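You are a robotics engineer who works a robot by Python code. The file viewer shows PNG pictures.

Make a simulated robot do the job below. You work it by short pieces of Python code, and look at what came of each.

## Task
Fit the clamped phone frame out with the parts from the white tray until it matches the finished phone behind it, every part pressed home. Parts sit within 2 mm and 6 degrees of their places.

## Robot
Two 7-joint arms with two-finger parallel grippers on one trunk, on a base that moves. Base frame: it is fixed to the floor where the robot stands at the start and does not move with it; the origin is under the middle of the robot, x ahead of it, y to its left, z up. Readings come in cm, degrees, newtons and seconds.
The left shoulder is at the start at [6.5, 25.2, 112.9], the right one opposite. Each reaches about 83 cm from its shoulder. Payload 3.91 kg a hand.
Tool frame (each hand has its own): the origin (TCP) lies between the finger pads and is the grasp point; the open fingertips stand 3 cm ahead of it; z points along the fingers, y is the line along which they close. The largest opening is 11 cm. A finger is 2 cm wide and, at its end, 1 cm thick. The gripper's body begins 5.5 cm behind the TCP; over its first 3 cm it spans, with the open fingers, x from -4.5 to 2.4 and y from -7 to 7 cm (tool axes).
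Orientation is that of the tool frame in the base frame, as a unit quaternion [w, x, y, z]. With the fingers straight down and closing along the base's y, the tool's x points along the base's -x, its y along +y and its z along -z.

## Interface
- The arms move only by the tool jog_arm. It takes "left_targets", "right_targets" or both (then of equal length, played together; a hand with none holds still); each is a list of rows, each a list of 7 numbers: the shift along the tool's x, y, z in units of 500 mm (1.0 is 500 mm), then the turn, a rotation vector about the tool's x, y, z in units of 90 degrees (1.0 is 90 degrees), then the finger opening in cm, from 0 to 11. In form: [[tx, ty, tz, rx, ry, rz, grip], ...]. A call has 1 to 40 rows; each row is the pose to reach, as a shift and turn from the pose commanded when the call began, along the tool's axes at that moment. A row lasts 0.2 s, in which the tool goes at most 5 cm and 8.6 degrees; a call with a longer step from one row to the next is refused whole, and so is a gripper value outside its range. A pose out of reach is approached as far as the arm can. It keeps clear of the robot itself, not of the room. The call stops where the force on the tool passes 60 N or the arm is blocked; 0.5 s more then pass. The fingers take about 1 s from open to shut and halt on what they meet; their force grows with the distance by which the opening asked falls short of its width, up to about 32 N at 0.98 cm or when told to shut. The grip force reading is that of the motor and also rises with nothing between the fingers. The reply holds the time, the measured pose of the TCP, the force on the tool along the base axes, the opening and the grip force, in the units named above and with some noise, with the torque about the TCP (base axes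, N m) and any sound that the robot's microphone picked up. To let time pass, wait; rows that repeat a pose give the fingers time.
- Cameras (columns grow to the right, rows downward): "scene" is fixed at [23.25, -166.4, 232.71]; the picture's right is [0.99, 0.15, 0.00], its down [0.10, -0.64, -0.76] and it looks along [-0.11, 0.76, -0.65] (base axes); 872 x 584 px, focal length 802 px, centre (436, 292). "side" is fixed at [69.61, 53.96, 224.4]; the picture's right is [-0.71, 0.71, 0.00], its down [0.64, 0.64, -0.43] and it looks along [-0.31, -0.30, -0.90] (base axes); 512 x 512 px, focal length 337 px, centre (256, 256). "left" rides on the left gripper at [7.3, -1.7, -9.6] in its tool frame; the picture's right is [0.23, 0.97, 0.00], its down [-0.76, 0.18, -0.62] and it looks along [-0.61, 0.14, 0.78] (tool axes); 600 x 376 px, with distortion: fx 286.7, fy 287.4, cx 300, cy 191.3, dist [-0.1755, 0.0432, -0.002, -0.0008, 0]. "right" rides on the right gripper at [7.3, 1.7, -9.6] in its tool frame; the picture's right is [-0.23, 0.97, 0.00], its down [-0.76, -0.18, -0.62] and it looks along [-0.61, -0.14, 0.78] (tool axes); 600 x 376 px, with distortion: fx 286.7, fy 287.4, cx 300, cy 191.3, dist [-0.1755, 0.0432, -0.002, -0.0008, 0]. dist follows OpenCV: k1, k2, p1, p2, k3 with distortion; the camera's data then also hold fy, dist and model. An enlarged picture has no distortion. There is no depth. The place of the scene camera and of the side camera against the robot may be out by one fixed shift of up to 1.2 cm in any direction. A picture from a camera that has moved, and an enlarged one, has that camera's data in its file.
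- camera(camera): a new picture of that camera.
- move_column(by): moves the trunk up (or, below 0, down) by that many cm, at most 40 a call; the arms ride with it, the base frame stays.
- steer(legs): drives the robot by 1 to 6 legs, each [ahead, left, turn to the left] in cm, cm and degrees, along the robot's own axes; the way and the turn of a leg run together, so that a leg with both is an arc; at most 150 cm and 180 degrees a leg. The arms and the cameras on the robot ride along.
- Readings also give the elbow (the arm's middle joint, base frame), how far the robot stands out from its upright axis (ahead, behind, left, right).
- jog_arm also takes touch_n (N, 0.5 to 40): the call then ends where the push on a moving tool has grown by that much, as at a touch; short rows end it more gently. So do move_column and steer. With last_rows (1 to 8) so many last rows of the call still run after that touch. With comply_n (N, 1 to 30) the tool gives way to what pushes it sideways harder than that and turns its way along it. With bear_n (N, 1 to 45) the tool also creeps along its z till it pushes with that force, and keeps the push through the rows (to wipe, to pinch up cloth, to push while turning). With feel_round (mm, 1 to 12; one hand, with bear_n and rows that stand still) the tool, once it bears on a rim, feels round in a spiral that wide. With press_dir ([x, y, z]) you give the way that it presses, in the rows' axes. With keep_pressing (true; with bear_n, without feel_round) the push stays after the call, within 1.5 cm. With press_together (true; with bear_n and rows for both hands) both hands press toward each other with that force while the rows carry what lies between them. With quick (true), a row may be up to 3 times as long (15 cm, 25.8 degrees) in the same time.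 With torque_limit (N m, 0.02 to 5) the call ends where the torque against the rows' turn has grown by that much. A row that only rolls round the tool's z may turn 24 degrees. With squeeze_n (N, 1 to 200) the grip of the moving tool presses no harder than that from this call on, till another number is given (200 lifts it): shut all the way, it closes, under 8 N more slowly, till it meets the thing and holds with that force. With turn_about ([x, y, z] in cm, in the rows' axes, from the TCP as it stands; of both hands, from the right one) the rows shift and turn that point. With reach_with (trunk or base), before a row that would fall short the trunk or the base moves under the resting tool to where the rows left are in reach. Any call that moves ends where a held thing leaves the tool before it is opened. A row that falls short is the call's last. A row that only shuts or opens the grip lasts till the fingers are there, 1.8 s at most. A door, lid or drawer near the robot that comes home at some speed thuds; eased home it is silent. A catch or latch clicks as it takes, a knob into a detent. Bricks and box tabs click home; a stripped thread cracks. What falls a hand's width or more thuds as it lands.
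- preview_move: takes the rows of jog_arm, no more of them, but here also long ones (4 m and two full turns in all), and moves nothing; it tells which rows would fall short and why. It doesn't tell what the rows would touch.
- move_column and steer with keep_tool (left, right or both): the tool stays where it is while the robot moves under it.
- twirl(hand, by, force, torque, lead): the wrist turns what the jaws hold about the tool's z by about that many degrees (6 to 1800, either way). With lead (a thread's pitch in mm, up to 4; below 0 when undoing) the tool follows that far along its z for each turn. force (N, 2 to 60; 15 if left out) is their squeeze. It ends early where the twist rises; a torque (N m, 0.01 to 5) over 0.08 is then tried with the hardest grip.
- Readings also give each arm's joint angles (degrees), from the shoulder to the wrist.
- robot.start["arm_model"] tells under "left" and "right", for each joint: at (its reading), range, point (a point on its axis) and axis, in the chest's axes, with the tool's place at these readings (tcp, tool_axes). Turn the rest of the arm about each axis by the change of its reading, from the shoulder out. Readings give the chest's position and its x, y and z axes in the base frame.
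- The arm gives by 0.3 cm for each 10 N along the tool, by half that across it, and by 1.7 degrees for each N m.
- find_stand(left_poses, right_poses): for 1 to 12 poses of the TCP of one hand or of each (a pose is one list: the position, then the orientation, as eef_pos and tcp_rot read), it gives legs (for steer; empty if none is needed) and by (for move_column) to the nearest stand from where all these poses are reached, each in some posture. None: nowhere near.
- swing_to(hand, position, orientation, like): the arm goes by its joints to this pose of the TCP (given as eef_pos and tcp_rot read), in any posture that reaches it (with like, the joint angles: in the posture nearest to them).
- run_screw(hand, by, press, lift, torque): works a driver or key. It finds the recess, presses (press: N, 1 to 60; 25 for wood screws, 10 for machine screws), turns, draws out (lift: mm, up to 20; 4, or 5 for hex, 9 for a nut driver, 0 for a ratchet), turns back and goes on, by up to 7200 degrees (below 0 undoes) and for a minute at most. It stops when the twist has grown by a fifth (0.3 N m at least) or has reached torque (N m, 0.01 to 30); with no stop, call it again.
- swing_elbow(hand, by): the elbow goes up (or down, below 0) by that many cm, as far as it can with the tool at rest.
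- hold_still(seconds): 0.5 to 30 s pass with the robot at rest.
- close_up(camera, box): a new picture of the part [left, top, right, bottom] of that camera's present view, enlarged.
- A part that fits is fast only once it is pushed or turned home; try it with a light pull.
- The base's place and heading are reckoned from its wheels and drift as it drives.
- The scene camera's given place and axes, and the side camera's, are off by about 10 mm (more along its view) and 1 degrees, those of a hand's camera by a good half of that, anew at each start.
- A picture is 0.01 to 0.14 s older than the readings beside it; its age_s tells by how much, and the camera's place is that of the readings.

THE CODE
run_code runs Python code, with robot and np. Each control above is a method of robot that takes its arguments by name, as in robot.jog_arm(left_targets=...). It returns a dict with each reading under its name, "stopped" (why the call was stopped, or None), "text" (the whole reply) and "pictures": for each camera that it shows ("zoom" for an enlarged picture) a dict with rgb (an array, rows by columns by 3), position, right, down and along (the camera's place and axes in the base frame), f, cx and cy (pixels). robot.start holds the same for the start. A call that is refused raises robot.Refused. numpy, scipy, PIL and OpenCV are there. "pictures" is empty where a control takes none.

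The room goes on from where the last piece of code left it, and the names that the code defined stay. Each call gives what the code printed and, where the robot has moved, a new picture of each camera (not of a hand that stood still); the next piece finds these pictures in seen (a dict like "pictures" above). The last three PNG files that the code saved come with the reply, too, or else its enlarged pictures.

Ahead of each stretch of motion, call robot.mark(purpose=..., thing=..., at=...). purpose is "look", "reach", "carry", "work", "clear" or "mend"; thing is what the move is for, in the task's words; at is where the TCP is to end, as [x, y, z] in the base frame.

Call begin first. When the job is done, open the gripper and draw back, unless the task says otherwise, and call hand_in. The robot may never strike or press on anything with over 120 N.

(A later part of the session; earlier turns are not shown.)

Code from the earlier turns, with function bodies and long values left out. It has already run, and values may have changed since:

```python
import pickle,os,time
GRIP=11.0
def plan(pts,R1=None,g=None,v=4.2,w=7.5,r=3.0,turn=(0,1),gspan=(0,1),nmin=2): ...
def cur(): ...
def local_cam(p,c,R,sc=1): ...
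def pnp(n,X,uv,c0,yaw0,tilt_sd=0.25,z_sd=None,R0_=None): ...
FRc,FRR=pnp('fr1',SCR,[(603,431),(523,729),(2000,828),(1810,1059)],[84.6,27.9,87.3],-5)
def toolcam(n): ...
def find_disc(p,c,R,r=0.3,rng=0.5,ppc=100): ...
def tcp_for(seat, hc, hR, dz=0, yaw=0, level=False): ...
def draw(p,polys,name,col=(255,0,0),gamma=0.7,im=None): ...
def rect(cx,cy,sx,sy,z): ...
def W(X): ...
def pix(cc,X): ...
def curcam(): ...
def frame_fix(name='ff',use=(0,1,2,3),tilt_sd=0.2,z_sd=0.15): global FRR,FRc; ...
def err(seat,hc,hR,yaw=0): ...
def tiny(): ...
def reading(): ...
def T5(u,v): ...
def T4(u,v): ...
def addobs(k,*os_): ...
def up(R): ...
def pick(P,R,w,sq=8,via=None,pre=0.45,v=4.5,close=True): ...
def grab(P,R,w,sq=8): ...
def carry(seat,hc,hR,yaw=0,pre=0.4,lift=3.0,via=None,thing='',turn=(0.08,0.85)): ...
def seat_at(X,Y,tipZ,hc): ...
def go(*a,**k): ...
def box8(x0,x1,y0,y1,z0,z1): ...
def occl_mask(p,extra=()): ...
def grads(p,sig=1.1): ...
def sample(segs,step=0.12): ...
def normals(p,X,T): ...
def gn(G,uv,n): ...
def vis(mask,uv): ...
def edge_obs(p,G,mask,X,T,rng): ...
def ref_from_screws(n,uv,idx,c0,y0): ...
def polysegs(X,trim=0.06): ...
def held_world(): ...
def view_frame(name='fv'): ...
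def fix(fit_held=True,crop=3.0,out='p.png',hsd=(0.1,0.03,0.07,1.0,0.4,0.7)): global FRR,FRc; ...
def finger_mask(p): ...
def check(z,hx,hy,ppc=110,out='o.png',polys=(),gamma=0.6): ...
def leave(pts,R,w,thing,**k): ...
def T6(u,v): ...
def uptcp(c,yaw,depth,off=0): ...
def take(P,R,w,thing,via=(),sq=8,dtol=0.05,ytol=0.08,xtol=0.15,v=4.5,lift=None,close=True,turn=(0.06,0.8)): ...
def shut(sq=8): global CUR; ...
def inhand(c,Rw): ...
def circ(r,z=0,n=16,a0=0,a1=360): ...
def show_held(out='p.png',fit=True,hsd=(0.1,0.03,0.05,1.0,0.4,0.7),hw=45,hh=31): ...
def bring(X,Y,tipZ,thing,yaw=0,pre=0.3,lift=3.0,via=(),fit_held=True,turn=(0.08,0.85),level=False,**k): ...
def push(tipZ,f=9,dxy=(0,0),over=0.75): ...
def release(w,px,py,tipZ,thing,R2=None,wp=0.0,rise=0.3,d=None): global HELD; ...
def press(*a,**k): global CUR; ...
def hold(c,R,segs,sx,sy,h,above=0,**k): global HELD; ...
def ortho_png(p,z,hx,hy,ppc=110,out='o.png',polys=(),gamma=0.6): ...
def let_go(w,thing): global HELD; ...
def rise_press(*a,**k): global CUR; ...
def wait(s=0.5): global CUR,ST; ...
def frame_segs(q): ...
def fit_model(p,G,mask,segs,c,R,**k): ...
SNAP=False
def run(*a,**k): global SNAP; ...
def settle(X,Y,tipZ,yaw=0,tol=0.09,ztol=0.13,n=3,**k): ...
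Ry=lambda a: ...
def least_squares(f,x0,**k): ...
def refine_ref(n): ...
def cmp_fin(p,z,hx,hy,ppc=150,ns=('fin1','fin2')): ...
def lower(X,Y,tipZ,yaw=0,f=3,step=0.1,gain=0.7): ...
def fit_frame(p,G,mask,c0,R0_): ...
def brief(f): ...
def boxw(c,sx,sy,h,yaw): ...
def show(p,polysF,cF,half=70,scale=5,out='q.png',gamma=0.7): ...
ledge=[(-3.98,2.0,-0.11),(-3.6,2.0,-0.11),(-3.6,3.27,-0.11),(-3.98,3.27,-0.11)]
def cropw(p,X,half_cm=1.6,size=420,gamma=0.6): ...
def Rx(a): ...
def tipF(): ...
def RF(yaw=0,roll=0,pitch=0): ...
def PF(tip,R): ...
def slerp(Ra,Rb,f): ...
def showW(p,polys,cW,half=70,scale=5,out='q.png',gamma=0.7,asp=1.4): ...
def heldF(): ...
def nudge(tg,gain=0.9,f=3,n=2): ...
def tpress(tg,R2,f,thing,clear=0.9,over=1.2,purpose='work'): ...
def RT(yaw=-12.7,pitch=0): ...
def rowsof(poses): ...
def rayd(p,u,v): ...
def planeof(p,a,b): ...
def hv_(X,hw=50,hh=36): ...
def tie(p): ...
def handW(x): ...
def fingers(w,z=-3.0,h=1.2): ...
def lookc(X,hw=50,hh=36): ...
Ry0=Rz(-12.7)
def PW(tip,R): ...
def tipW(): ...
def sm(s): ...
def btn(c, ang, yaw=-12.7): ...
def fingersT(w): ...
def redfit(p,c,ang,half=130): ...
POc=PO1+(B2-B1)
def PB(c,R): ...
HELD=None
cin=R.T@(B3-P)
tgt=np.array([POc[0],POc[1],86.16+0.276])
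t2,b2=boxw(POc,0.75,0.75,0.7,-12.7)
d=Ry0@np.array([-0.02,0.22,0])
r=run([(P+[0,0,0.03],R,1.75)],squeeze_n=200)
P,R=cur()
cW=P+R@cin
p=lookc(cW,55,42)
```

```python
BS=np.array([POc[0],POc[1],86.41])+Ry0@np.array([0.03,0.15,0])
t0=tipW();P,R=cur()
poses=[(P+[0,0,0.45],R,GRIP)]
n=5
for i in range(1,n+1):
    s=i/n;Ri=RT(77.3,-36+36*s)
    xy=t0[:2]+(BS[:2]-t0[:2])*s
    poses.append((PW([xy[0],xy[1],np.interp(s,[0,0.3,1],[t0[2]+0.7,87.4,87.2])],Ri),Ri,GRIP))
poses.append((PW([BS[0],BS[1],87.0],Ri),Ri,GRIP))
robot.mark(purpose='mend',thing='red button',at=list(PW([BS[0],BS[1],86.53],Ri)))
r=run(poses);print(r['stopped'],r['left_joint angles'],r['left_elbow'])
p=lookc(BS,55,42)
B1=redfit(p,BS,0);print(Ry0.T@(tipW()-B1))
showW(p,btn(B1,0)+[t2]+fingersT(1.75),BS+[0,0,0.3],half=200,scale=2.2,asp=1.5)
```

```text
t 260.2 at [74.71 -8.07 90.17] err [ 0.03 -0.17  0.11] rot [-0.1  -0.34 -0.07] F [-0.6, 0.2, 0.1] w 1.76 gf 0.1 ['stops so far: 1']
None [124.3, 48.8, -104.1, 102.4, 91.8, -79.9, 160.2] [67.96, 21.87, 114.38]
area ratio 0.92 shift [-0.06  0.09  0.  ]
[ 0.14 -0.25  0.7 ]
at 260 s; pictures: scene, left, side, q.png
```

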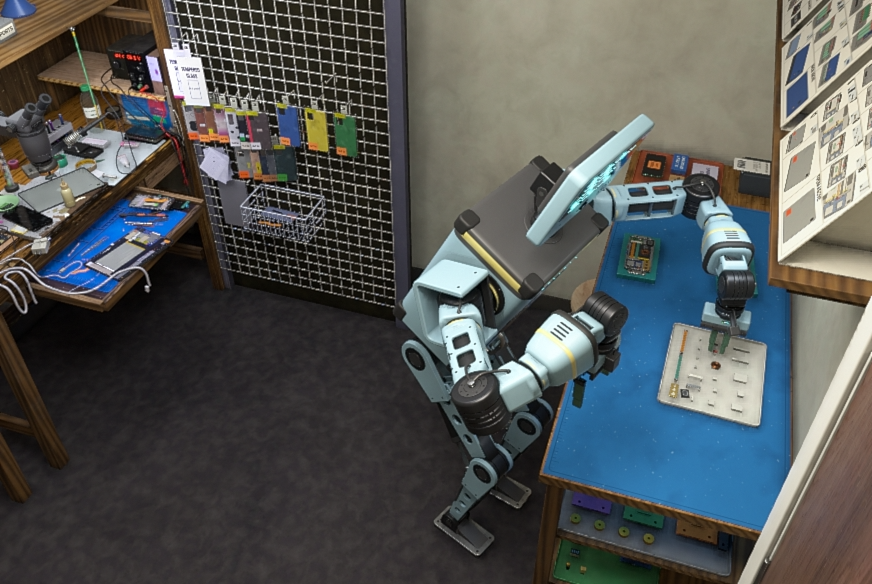

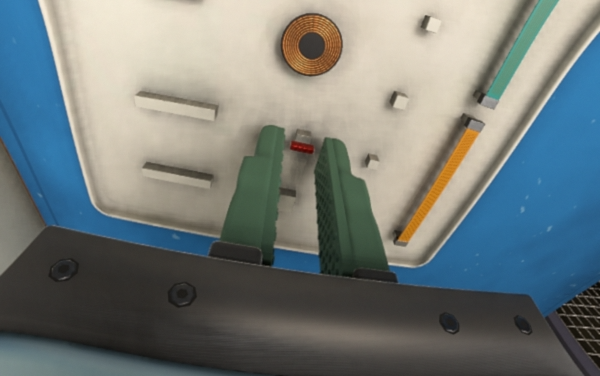

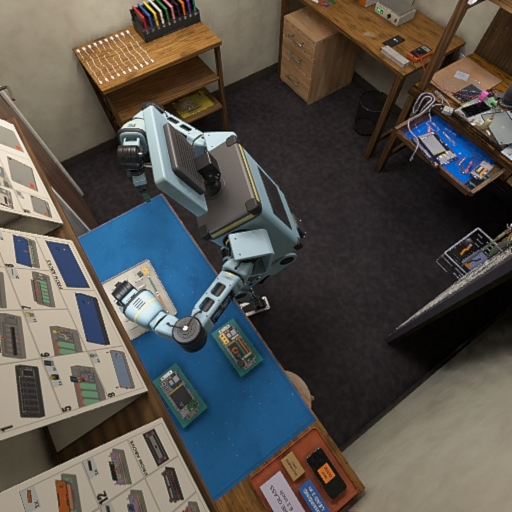

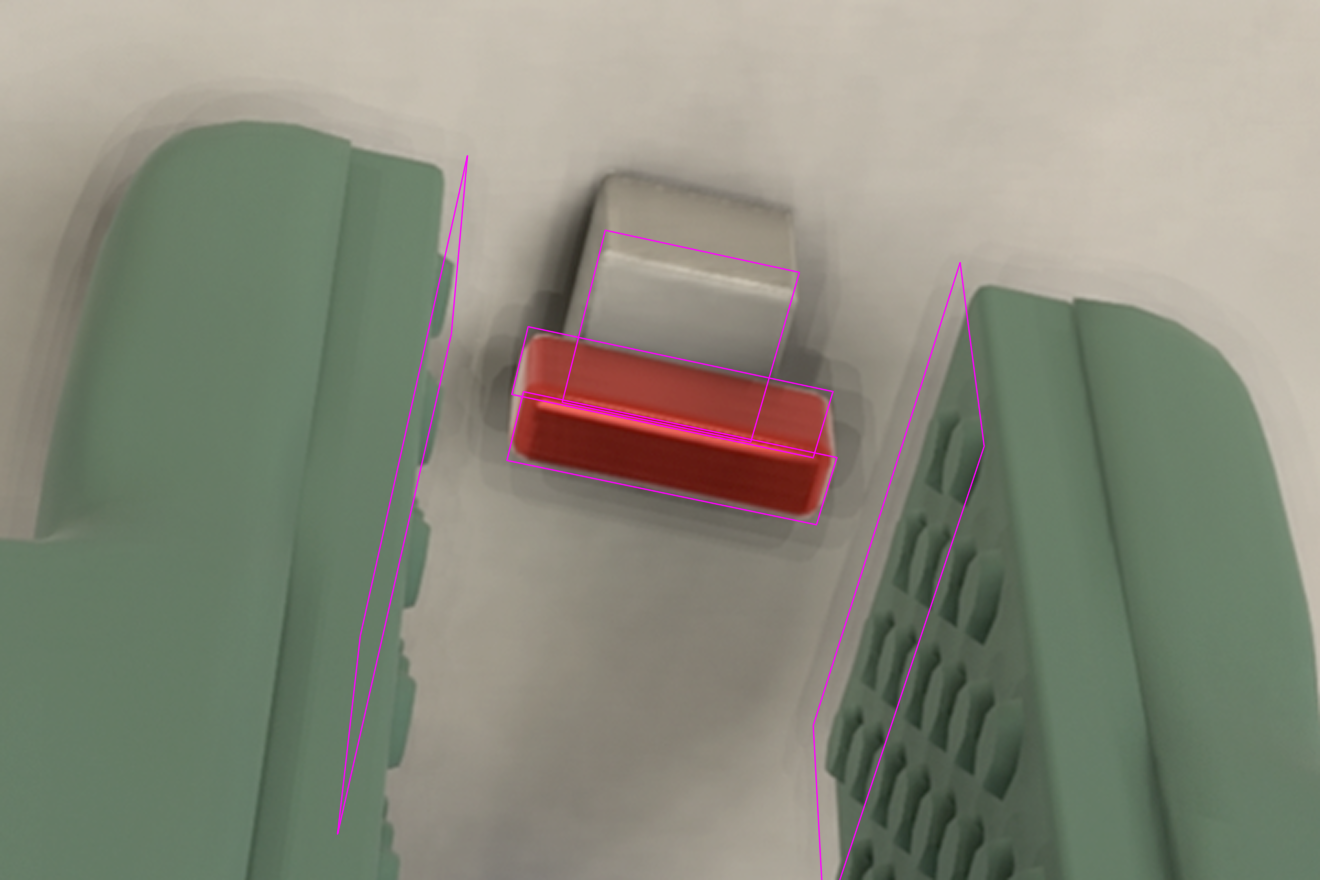

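```python
P,R=cur();d=B1+Ry0@np.array([0,-0.15,0.11])-tipW();R2=RT(77.3,0)
r=run([(P+d*np.array([0.9,0.9,f]),R2,GRIP) for f in (0.4,0.8,1.0)],touch_n=2.5)
p=lookc(B1,55,42)
B2=redfit(p,B1,0);print(Ry0.T@(tipW()-B2))
showW(p,btn(B2,0)+[t2]+fingersT(1.75),B2,half=170,scale=2.2,asp=1.5)
```

```text
t 261.2 at [74.68 -7.83 89.41] err [ 0.07  0.12 -0.17] rot [-0.13  0.21 -0.05] F [0.3, 0.3, -0.2] w 1.76 gf 0.1 ['stops so far: 1']
area ratio 0.91 shift [ 0.04 -0.    0.  ]
[-0.02 -0.04 -0.06]
at 261 s; pictures: scene, left, side, q.png
```

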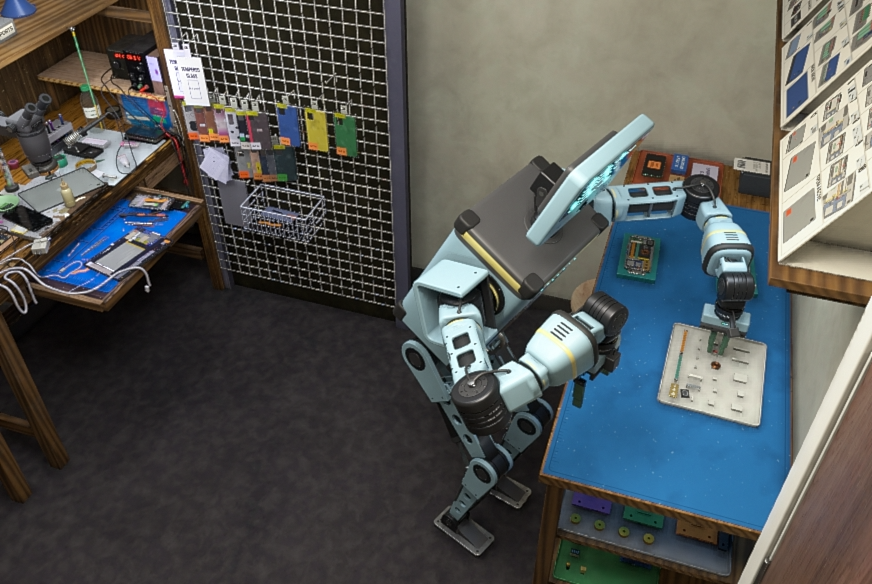

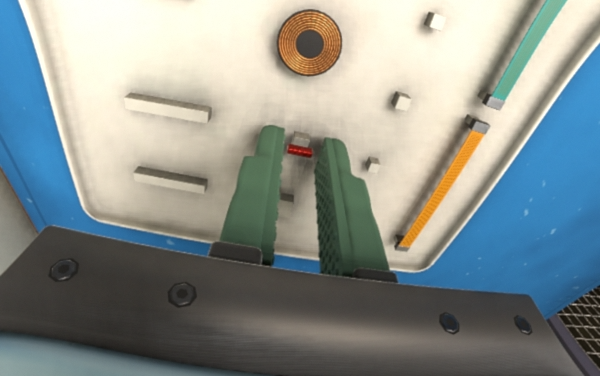

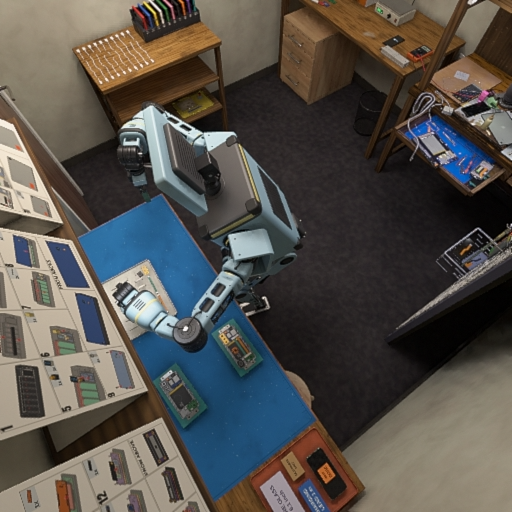

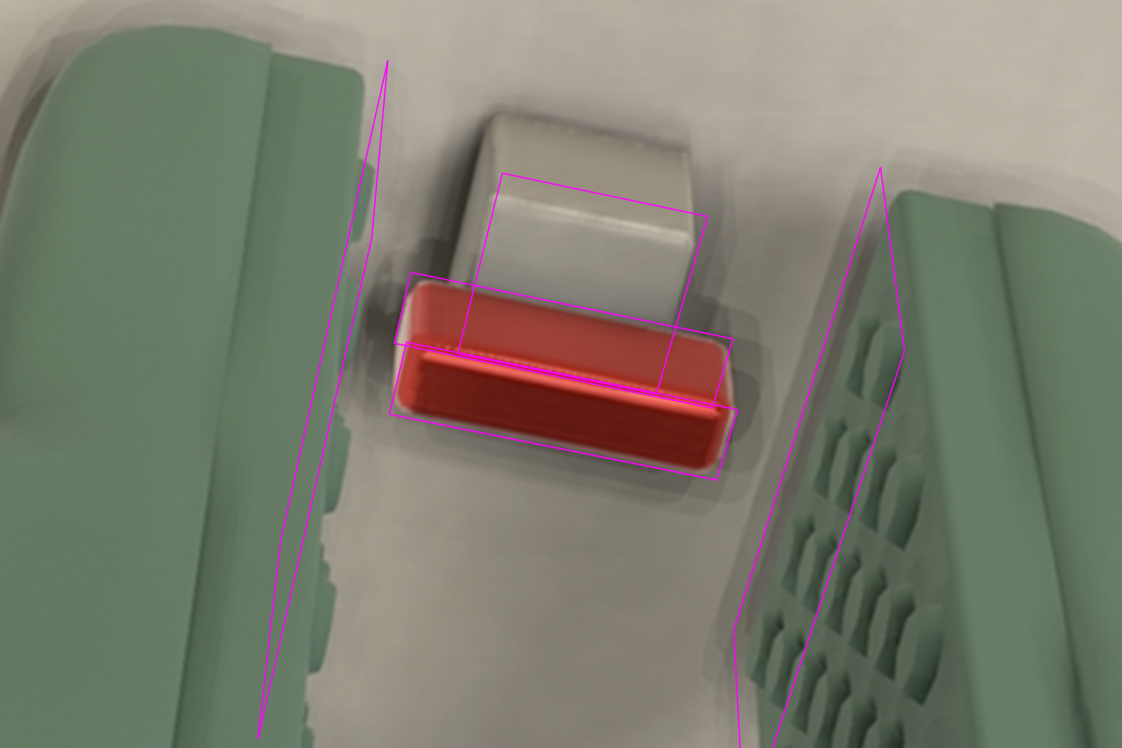

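```python
P,R=cur()
r=run([(P+[0,0,0.15],R,GRIP)])
p=lookc(B2,55,42)
B3=redfit(p,B2,0);print(Ry0.T@(tipW()-B3))
tiny()
```

```text
t 261.7 at [74.59 -7.92 89.53] err [-0.08 -0.09 -0.03] rot [ 0.   -0.06  0.03] F [0.4, -0.1, -0.2] w 1.76 gf 0.0 ['stops so far: 1']
area ratio 0.91 shift [-0.06 -0.08  0.  ]
[-0.01 -0.06  0.06]
at 262 s; pictures: scene, side, n.png
```

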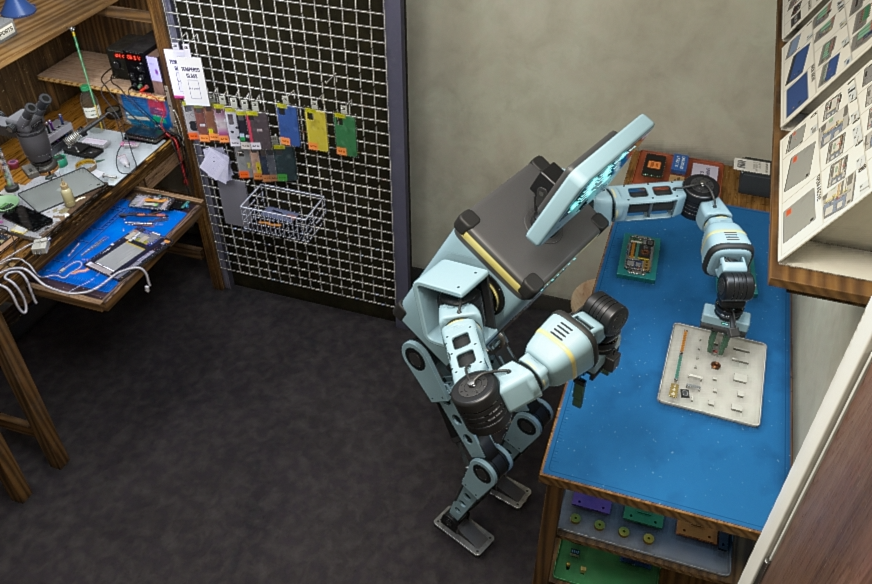

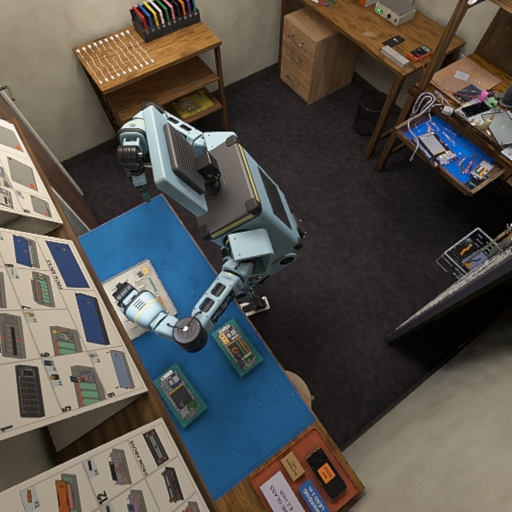

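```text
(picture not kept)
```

```python
P,R=cur()
r=run([(P+[0,0,0.075],R,GRIP),(P+[0,0,0.075],R,0.0)],squeeze_n=8)
p=lookc(B3,55,42)
B4=redfit(p,B3,0);print(Ry0.T@(tipW()-B4))
showW(p,btn(B4,0)+fingersT(1.15),B4,half=150,scale=2.2,asp=1.5)
```

```text
t 262.6 at [74.51 -7.84 89.71] err [-0.08  0.08  0.1 ] rot [ 0.   -0.05 -0.02] F [-0.6, 0.6, -1.0] w 1.11 gf 12.0 ['stops so far: 1']
area ratio 0.82 shift [-0.18  0.14  0.  ]
[ 0.07 -0.14  0.24]
at 263 s; pictures: scene, left, side, q.png
```

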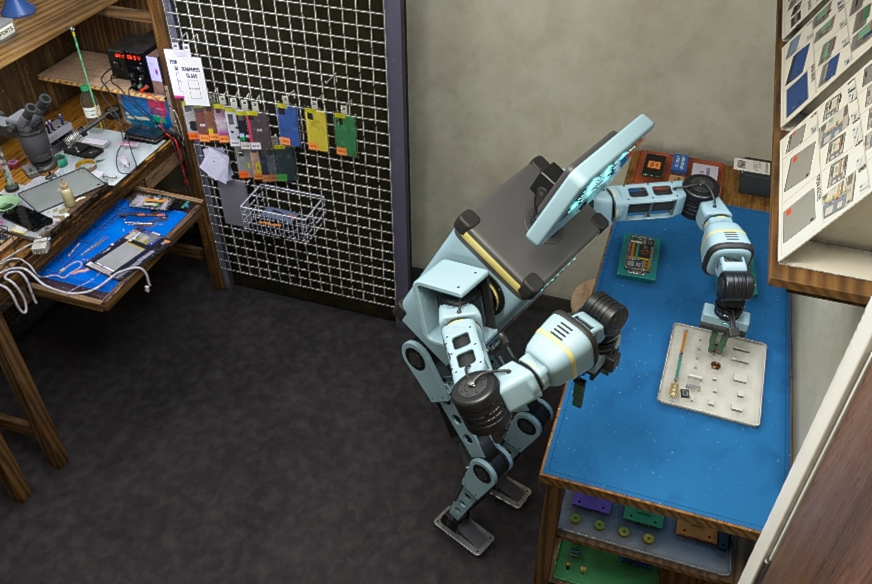

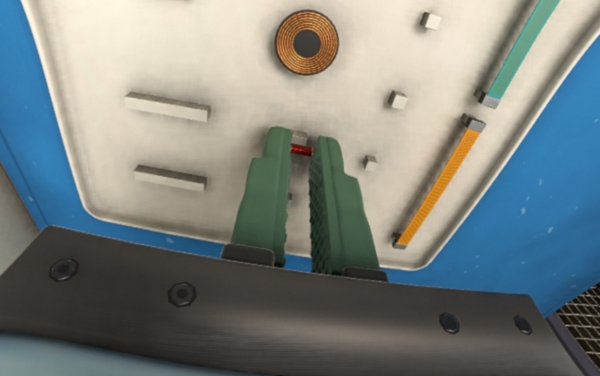

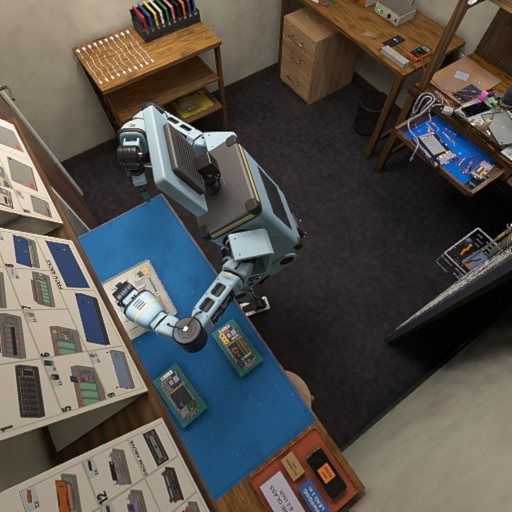

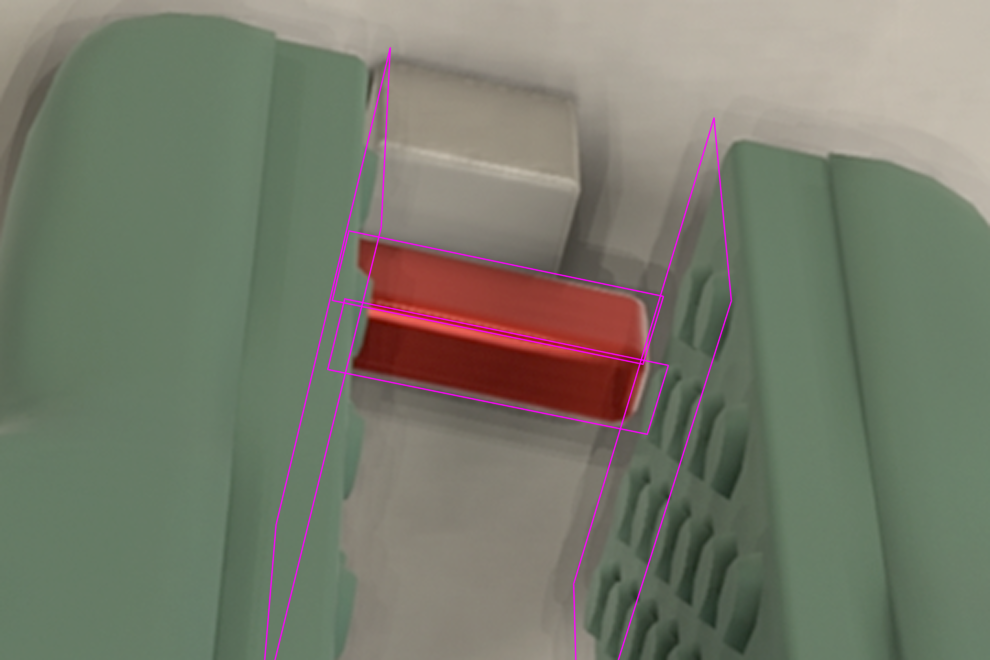

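```python
hold(np.array([0.10,0,-2.98]),np.eye(3),polysegs(rect(0,0,0.26,1.12,0)),0.3,1.2,0.5,0,ytol=3,sd=(0.1,0.02,0.03,1.0,0.4,0.7))
P,R=cur()
seat=seat_at(-3.80,2.63,1.0,HELD['c']);Pt,R2=tcp_for(seat,HELD['c'],HELD['R'],0,0)
robot.mark(purpose='carry',thing='red button',at=list(Pt-[0,0,0.55]))
poses=[(P+[0,0,0.5],R,GRIP)]+plan([P+[0,0,3.0],Pt+[-0.5,-3,2.6],Pt+[0,0,0.9]],R1=R2,v=4.2,r=2.0,turn=(0.08,0.9))
poses+=[(Pt+[0,0,0.3],R2,GRIP),(Pt,R2,GRIP)]
r=run(poses,squeeze_n=6);print(r['stopped'],r['left_joint angles'],r['left_elbow'])
p=fix(crop=2.0);os.remove('p.png')
cF=heldF();print(cF,tipF())
t_,b_=boxw(cF,0.3,1.2,0.5,0)
show(p,[t_,b_,ledge],[-3.8,2.7,0.5],half=130,scale=3,gamma=0.55)
```

```text
t 266.7 at [81.44 30.81 91.6 ] err [0.16 0.1  0.24] rot [0.38 0.22 0.31] F [-0.1, 0.6, 0.8] w 1.11 gf 12.8 ['stops so far: 1']
None [121.2, 93.8, -96.5, 91.2, 89.4, -87.2, 22.4] [52.74, 42.17, 112.11]
pnp [84.914, 27.718, 87.398, -5.342, -0.005, 0.014] res px [ 0.2 -0.  -0.1 -0.  -0.2 -0.1]
held shift [ 0.02 -0.    0.   -0.09  0.01 -0.08] sd [0.018, 0.02, 0.029, 0.737] n 35/44 med 0.2px
  in hand [ 0.12 -0.   -2.98] [ 0.01 -0.08 -0.09]
[-3.64  2.78  1.22] [-3.75  2.78  1.2 ]
at 267 s; pictures: scene, left, side, q.png
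```

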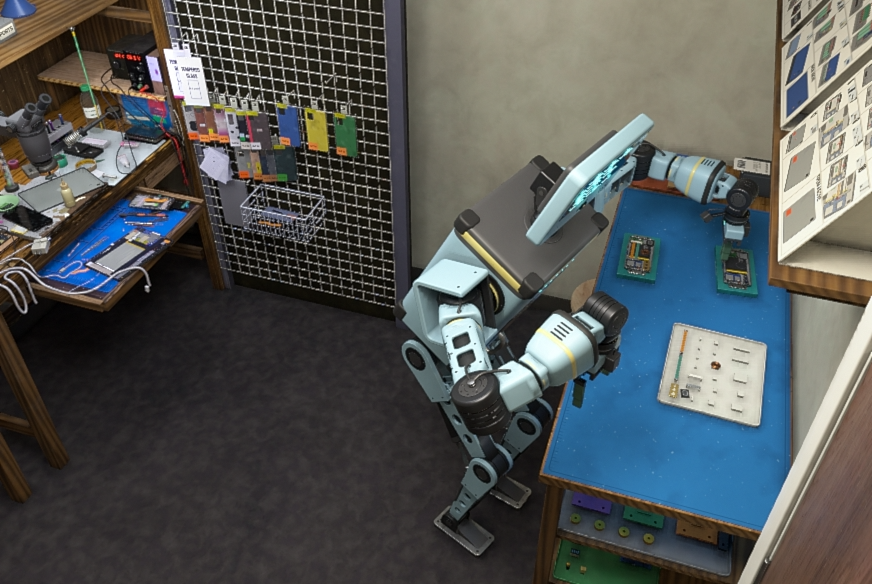

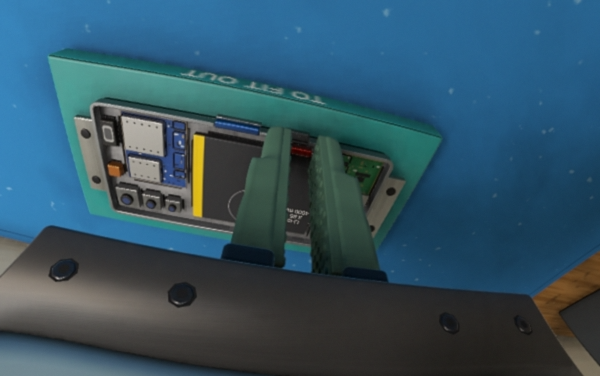

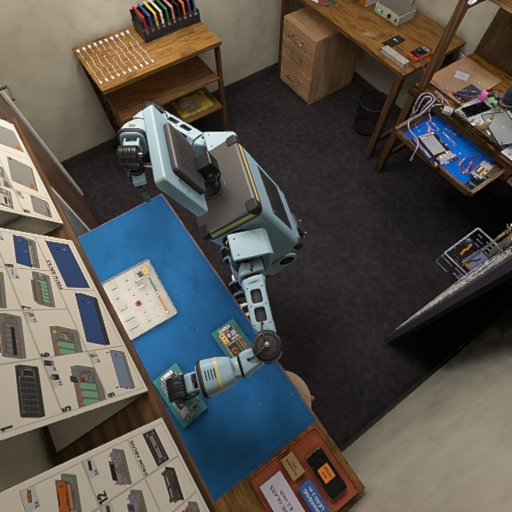

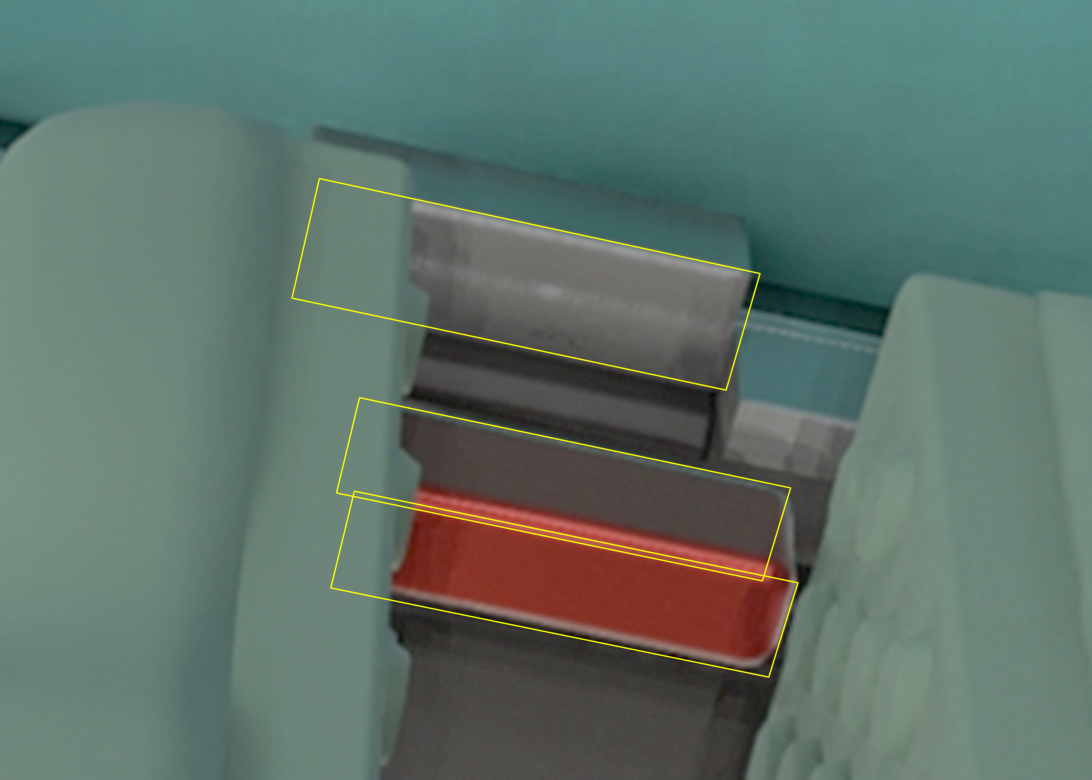

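```python
HELD['c']=np.array([0.10,0,-2.98]);HELD['c0']=HELD['c'].copy()
P,R=cur();R2=RF(0)
tg=np.array([-3.80,2.63,0.93]);cF=heldF();d=FRR@((tg-cF)*[0.9,0.9,1])
cw=P+up(R)@HELD['c']
r=run([(cw+d*np.array([1,1,f])-up(R2)@HELD['c'],R2,GRIP) for f in (0.5,1.0)],touch_n=2)
p=fix(fit_held=False,crop=2.0);os.remove('p.png')
cF=heldF();print(cF,tipF())
t_,b_=boxw(cF,0.3,1.2,0.5,0)
show(p,[t_,b_,ledge],[-3.8,2.7,0.4],half=110,scale=3,gamma=0.55)
```

```text
t 267.5 at [81.31 30.66 91.24] err [ 0.02 -0.06 -0.07] rot [-0.07  0.01 -0.29] F [-0.9, -0.2, -0.2] w 1.11 gf 12.6 ['stops so far: 1']
pnp [84.917, 27.722, 87.325, -5.31, -0.008, -0.007] res px [-0.1 -0.   0.1  0.  -0.   0. ]
[-3.76  2.58  0.94] [-3.86  2.58  0.92]
at 268 s; pictures: scene, side, q.png
```

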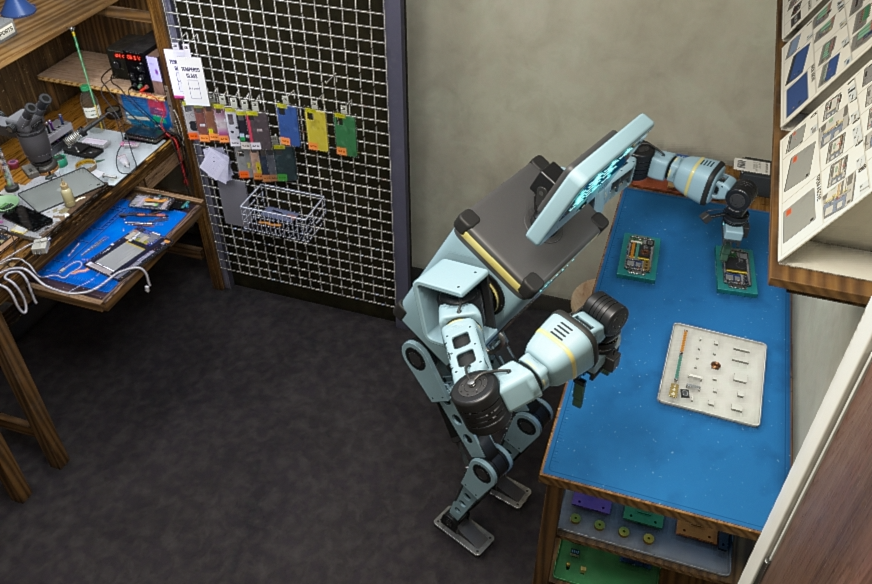

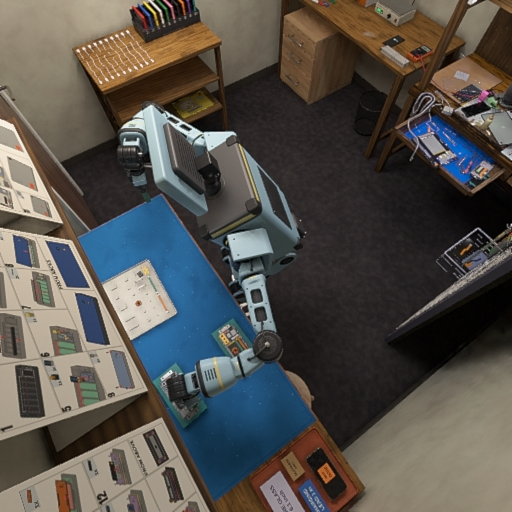

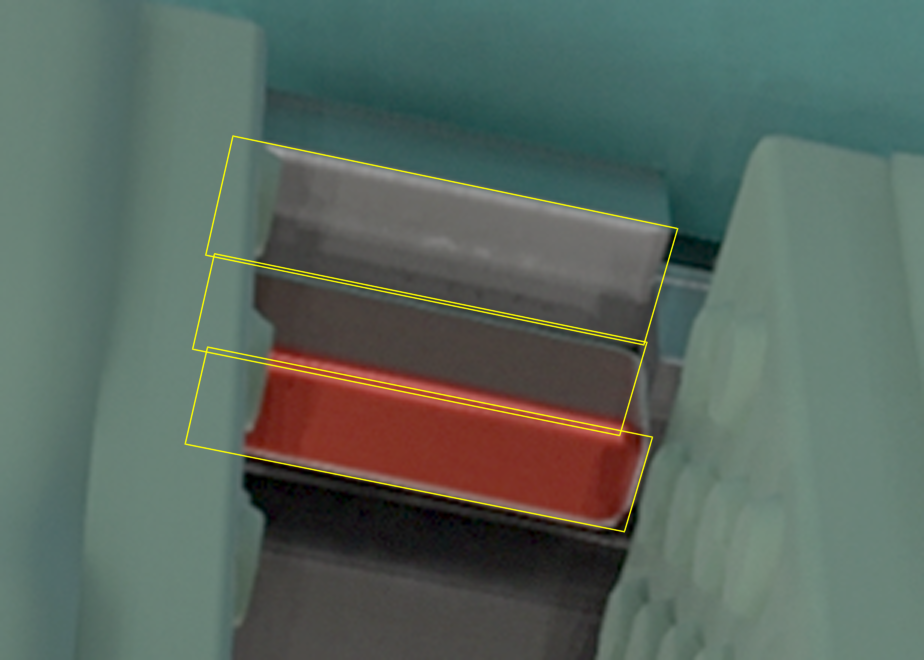

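```python
r=nudge([-3.80,2.63,0.64],gain=0.8,f=2,n=2)
p=fix(fit_held=False,crop=2.0);os.remove('p.png')
cF=heldF();print(cF,tipF())
t_,b_=boxw(cF,0.3,1.2,0.5,0)
show(p,[t_,b_,ledge],[-3.8,2.7,0.3],half=110,scale=3,gamma=0.55)
```

```text
t 268.3 at [81.24 30.7  90.85] err [-0.05  0.   -0.09] rot [-0.01  0.01  0.05] F [0.5, -0.1, -0.3] w 1.11 gf 12.2 ['stops so far: 1']
pnp [84.867, 27.767, 87.328, -5.317, -0.016, -0.008] res px [-0.3 -0.2  0.4  0.2 -0.1  0.1]
[-3.79  2.58  0.54] [-3.89  2.58  0.52]
at 268 s; pictures: scene, left, side, q.png
```

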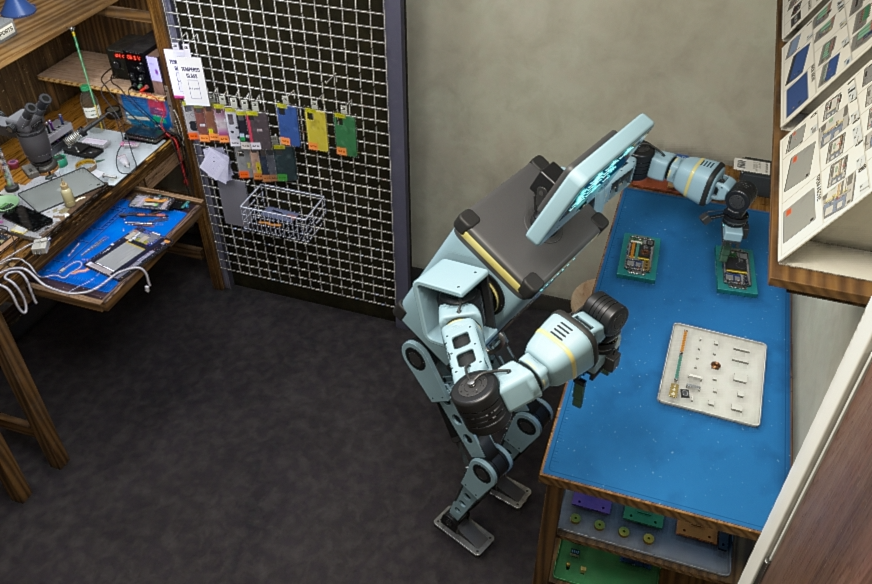

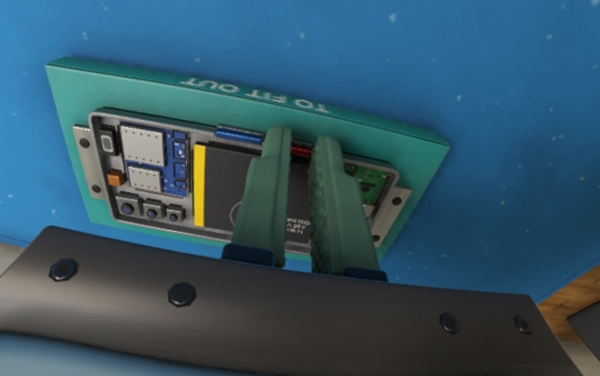

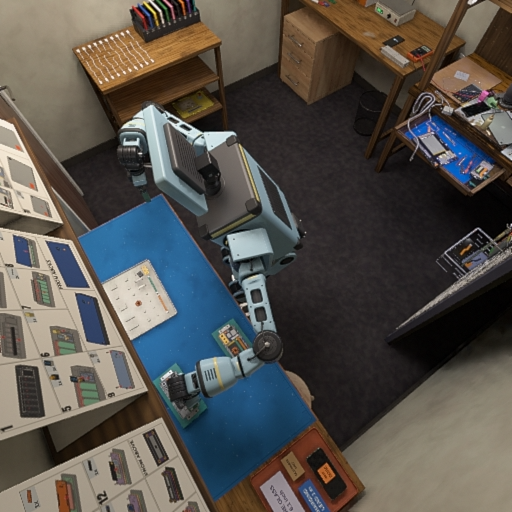

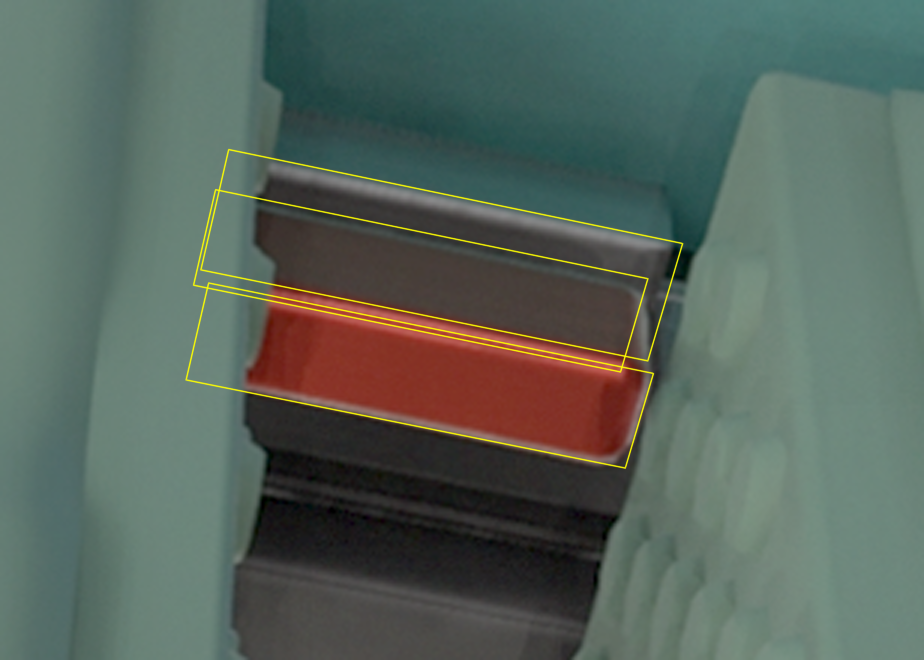

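```python
P,R=cur();d=FRR@np.array([0.0,0.02,-0.15])
r=run([(P+d*0.55,R,GRIP),(P+d,R,GRIP)])
p=fix(fit_held=False,crop=2.0);os.remove('p.png')
cF=heldF();print(cF,tipF(),SNAP)
t_,b_=boxw(cF,0.3,1.2,0.5,0)
show(p,[t_,b_,ledge],[-3.8,2.7,0.3],half=110,scale=3,gamma=0.55)
```

```text
t 268.8 at [81.21 30.64 90.89] err [-0.03 -0.08  0.19] rot [-0.02  0.01 -0.08] F [0.4, 1.2, 0.6] w 1.11 gf 12.5 ['stops so far: 1']
pnp [84.93, 27.707, 87.363, -5.326, 0.014, 0.02] res px [ 0.3  0.  -0.3  0.  -0.1 -0.1]
[-3.88  2.57  0.55] [-3.98  2.57  0.53] False
at 269 s; pictures: scene, side, q.png
```

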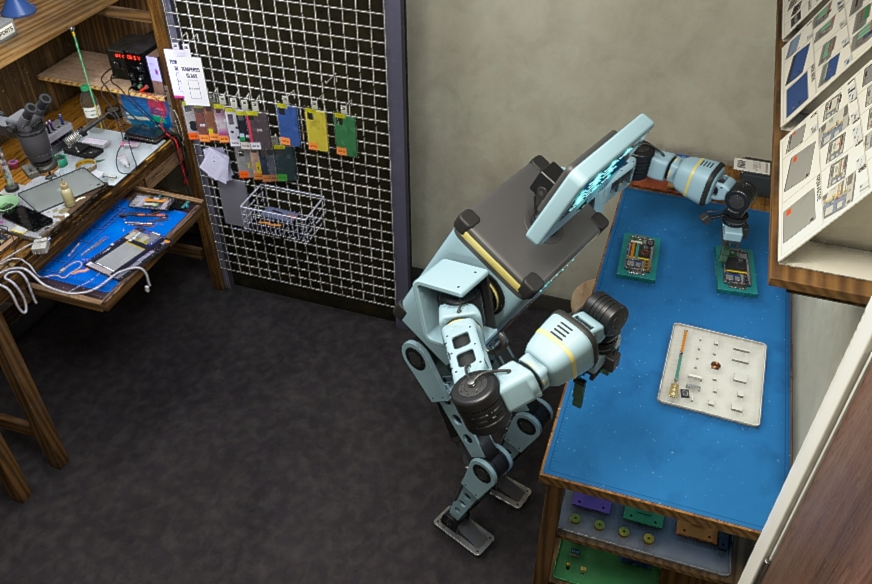

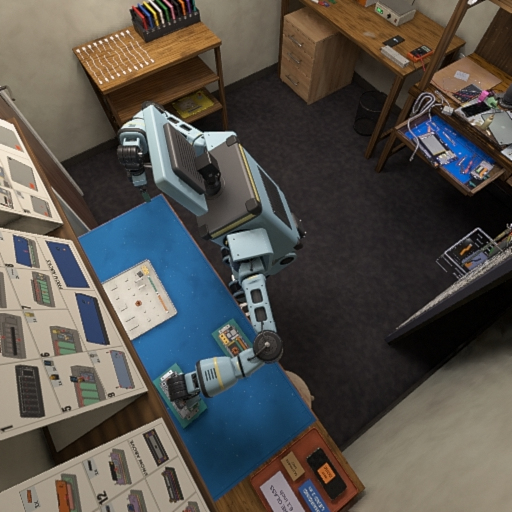

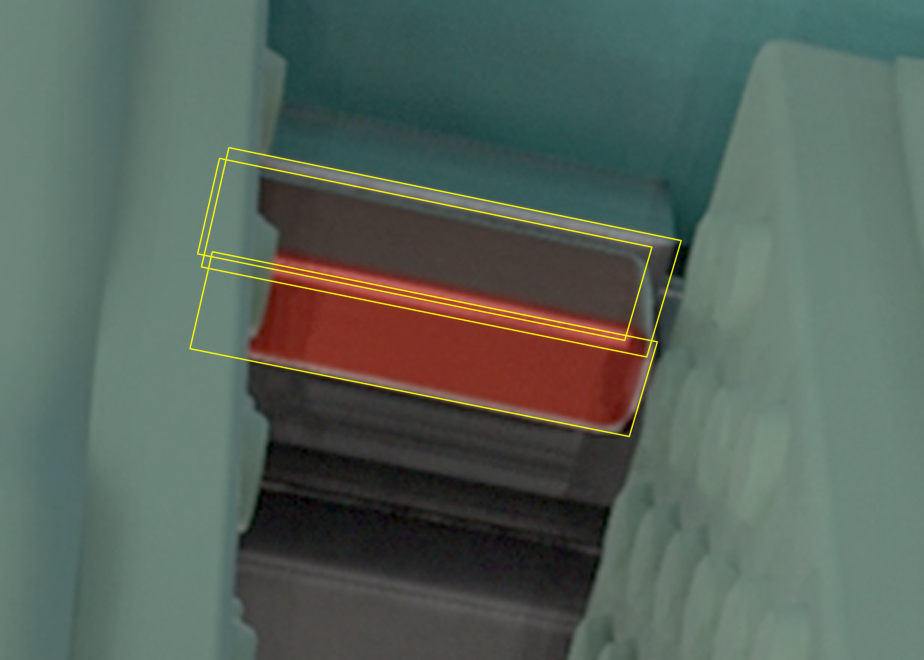

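```python
P,R=cur();d=FRR@np.array([0.08,0.05,-0.17])
r=run([(P+d*[1,1,0.4],R,GRIP),(P+d,R,GRIP)])
p=fix(fit_held=False,crop=2.0);os.remove('p.png')
cF=heldF();print(cF,tipF(),SNAP)
t_,b_=boxw(cF,0.3,1.2,0.5,0)
show(p,[t_,b_,ledge],[-3.8,2.7,0.3],half=110,scale=3,gamma=0.55)
```

```text
t 269.3 at [81.1  30.82 90.72] err [-0.2   0.14  0.  ] rot [ 0.   -0.06  0.11] F [0.2, 1.5, 4.1] w 1.11 gf 12.9 ['stops so far: 1']
pnp [84.839, 27.822, 87.279, -5.257, -0.009, -0.014] res px [-0.4 -0.3  0.4  0.3  0.1  0.1]
[-3.9   2.64  0.46] [-4.    2.64  0.44] False
at 269 s; pictures: scene, side, q.png
```

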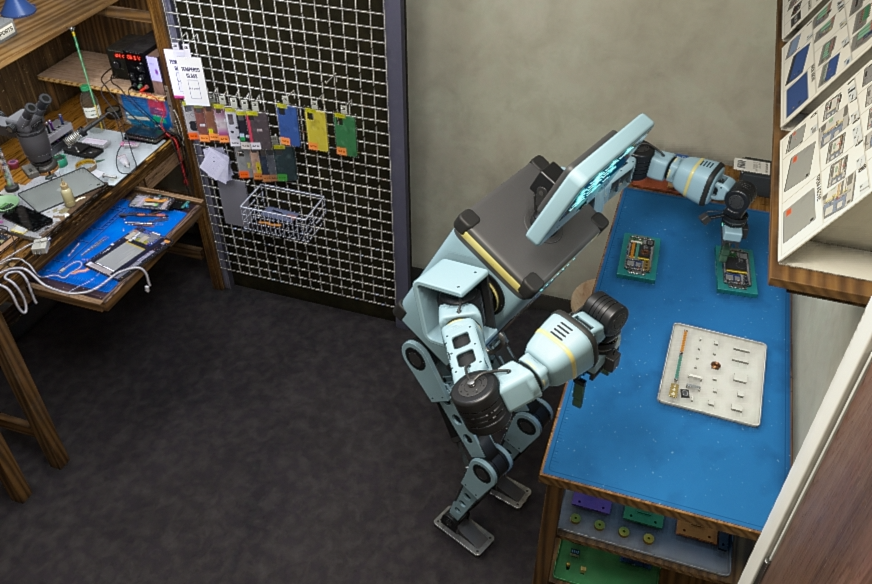

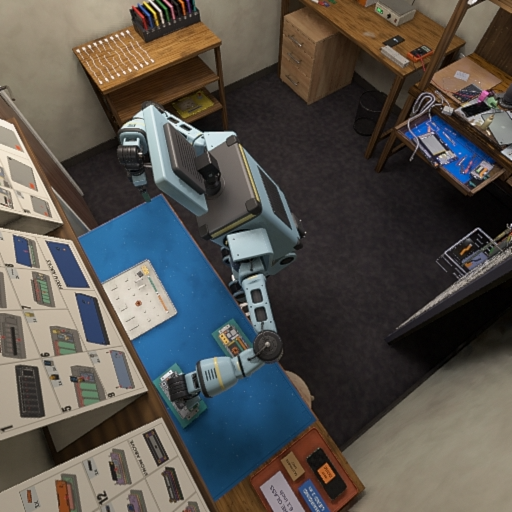

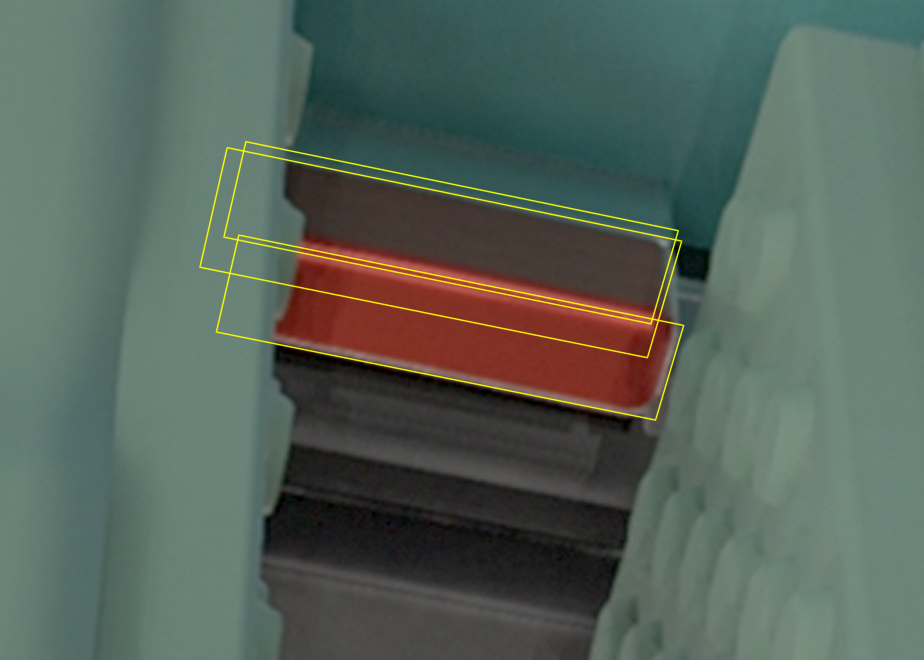

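```python
P,R=cur();d=FRR@np.array([0.15,0.0,0.06])
r=run([(P+d*[0.5,1,1],R,GRIP),(P+d,R,GRIP)])
p=fix(fit_held=False,crop=2.0);os.remove('p.png')
cF=heldF();print(cF,tipF(),SNAP)
t_,b_=boxw(cF,0.3,1.2,0.5,0)
show(p,[t_,b_,ledge],[-3.8,2.7,0.3],half=110,scale=3,gamma=0.55)
```

```text
t 269.8 at [81.2  30.81 90.71] err [-0.05  0.   -0.07] rot [0.15 0.15 0.04] F [-4.2, 0.2, 5.3] w 1.11 gf 12.7 ['stops so far: 1']
pnp [84.915, 27.82, 87.262, -5.246, 0.067, 0.036] res px [ 0.6  0.2 -0.9  0.   0.3 -0.1]
[-3.88  2.64  0.46] [-3.98  2.64  0.44] False
at 270 s; pictures: scene, side, q.png
```

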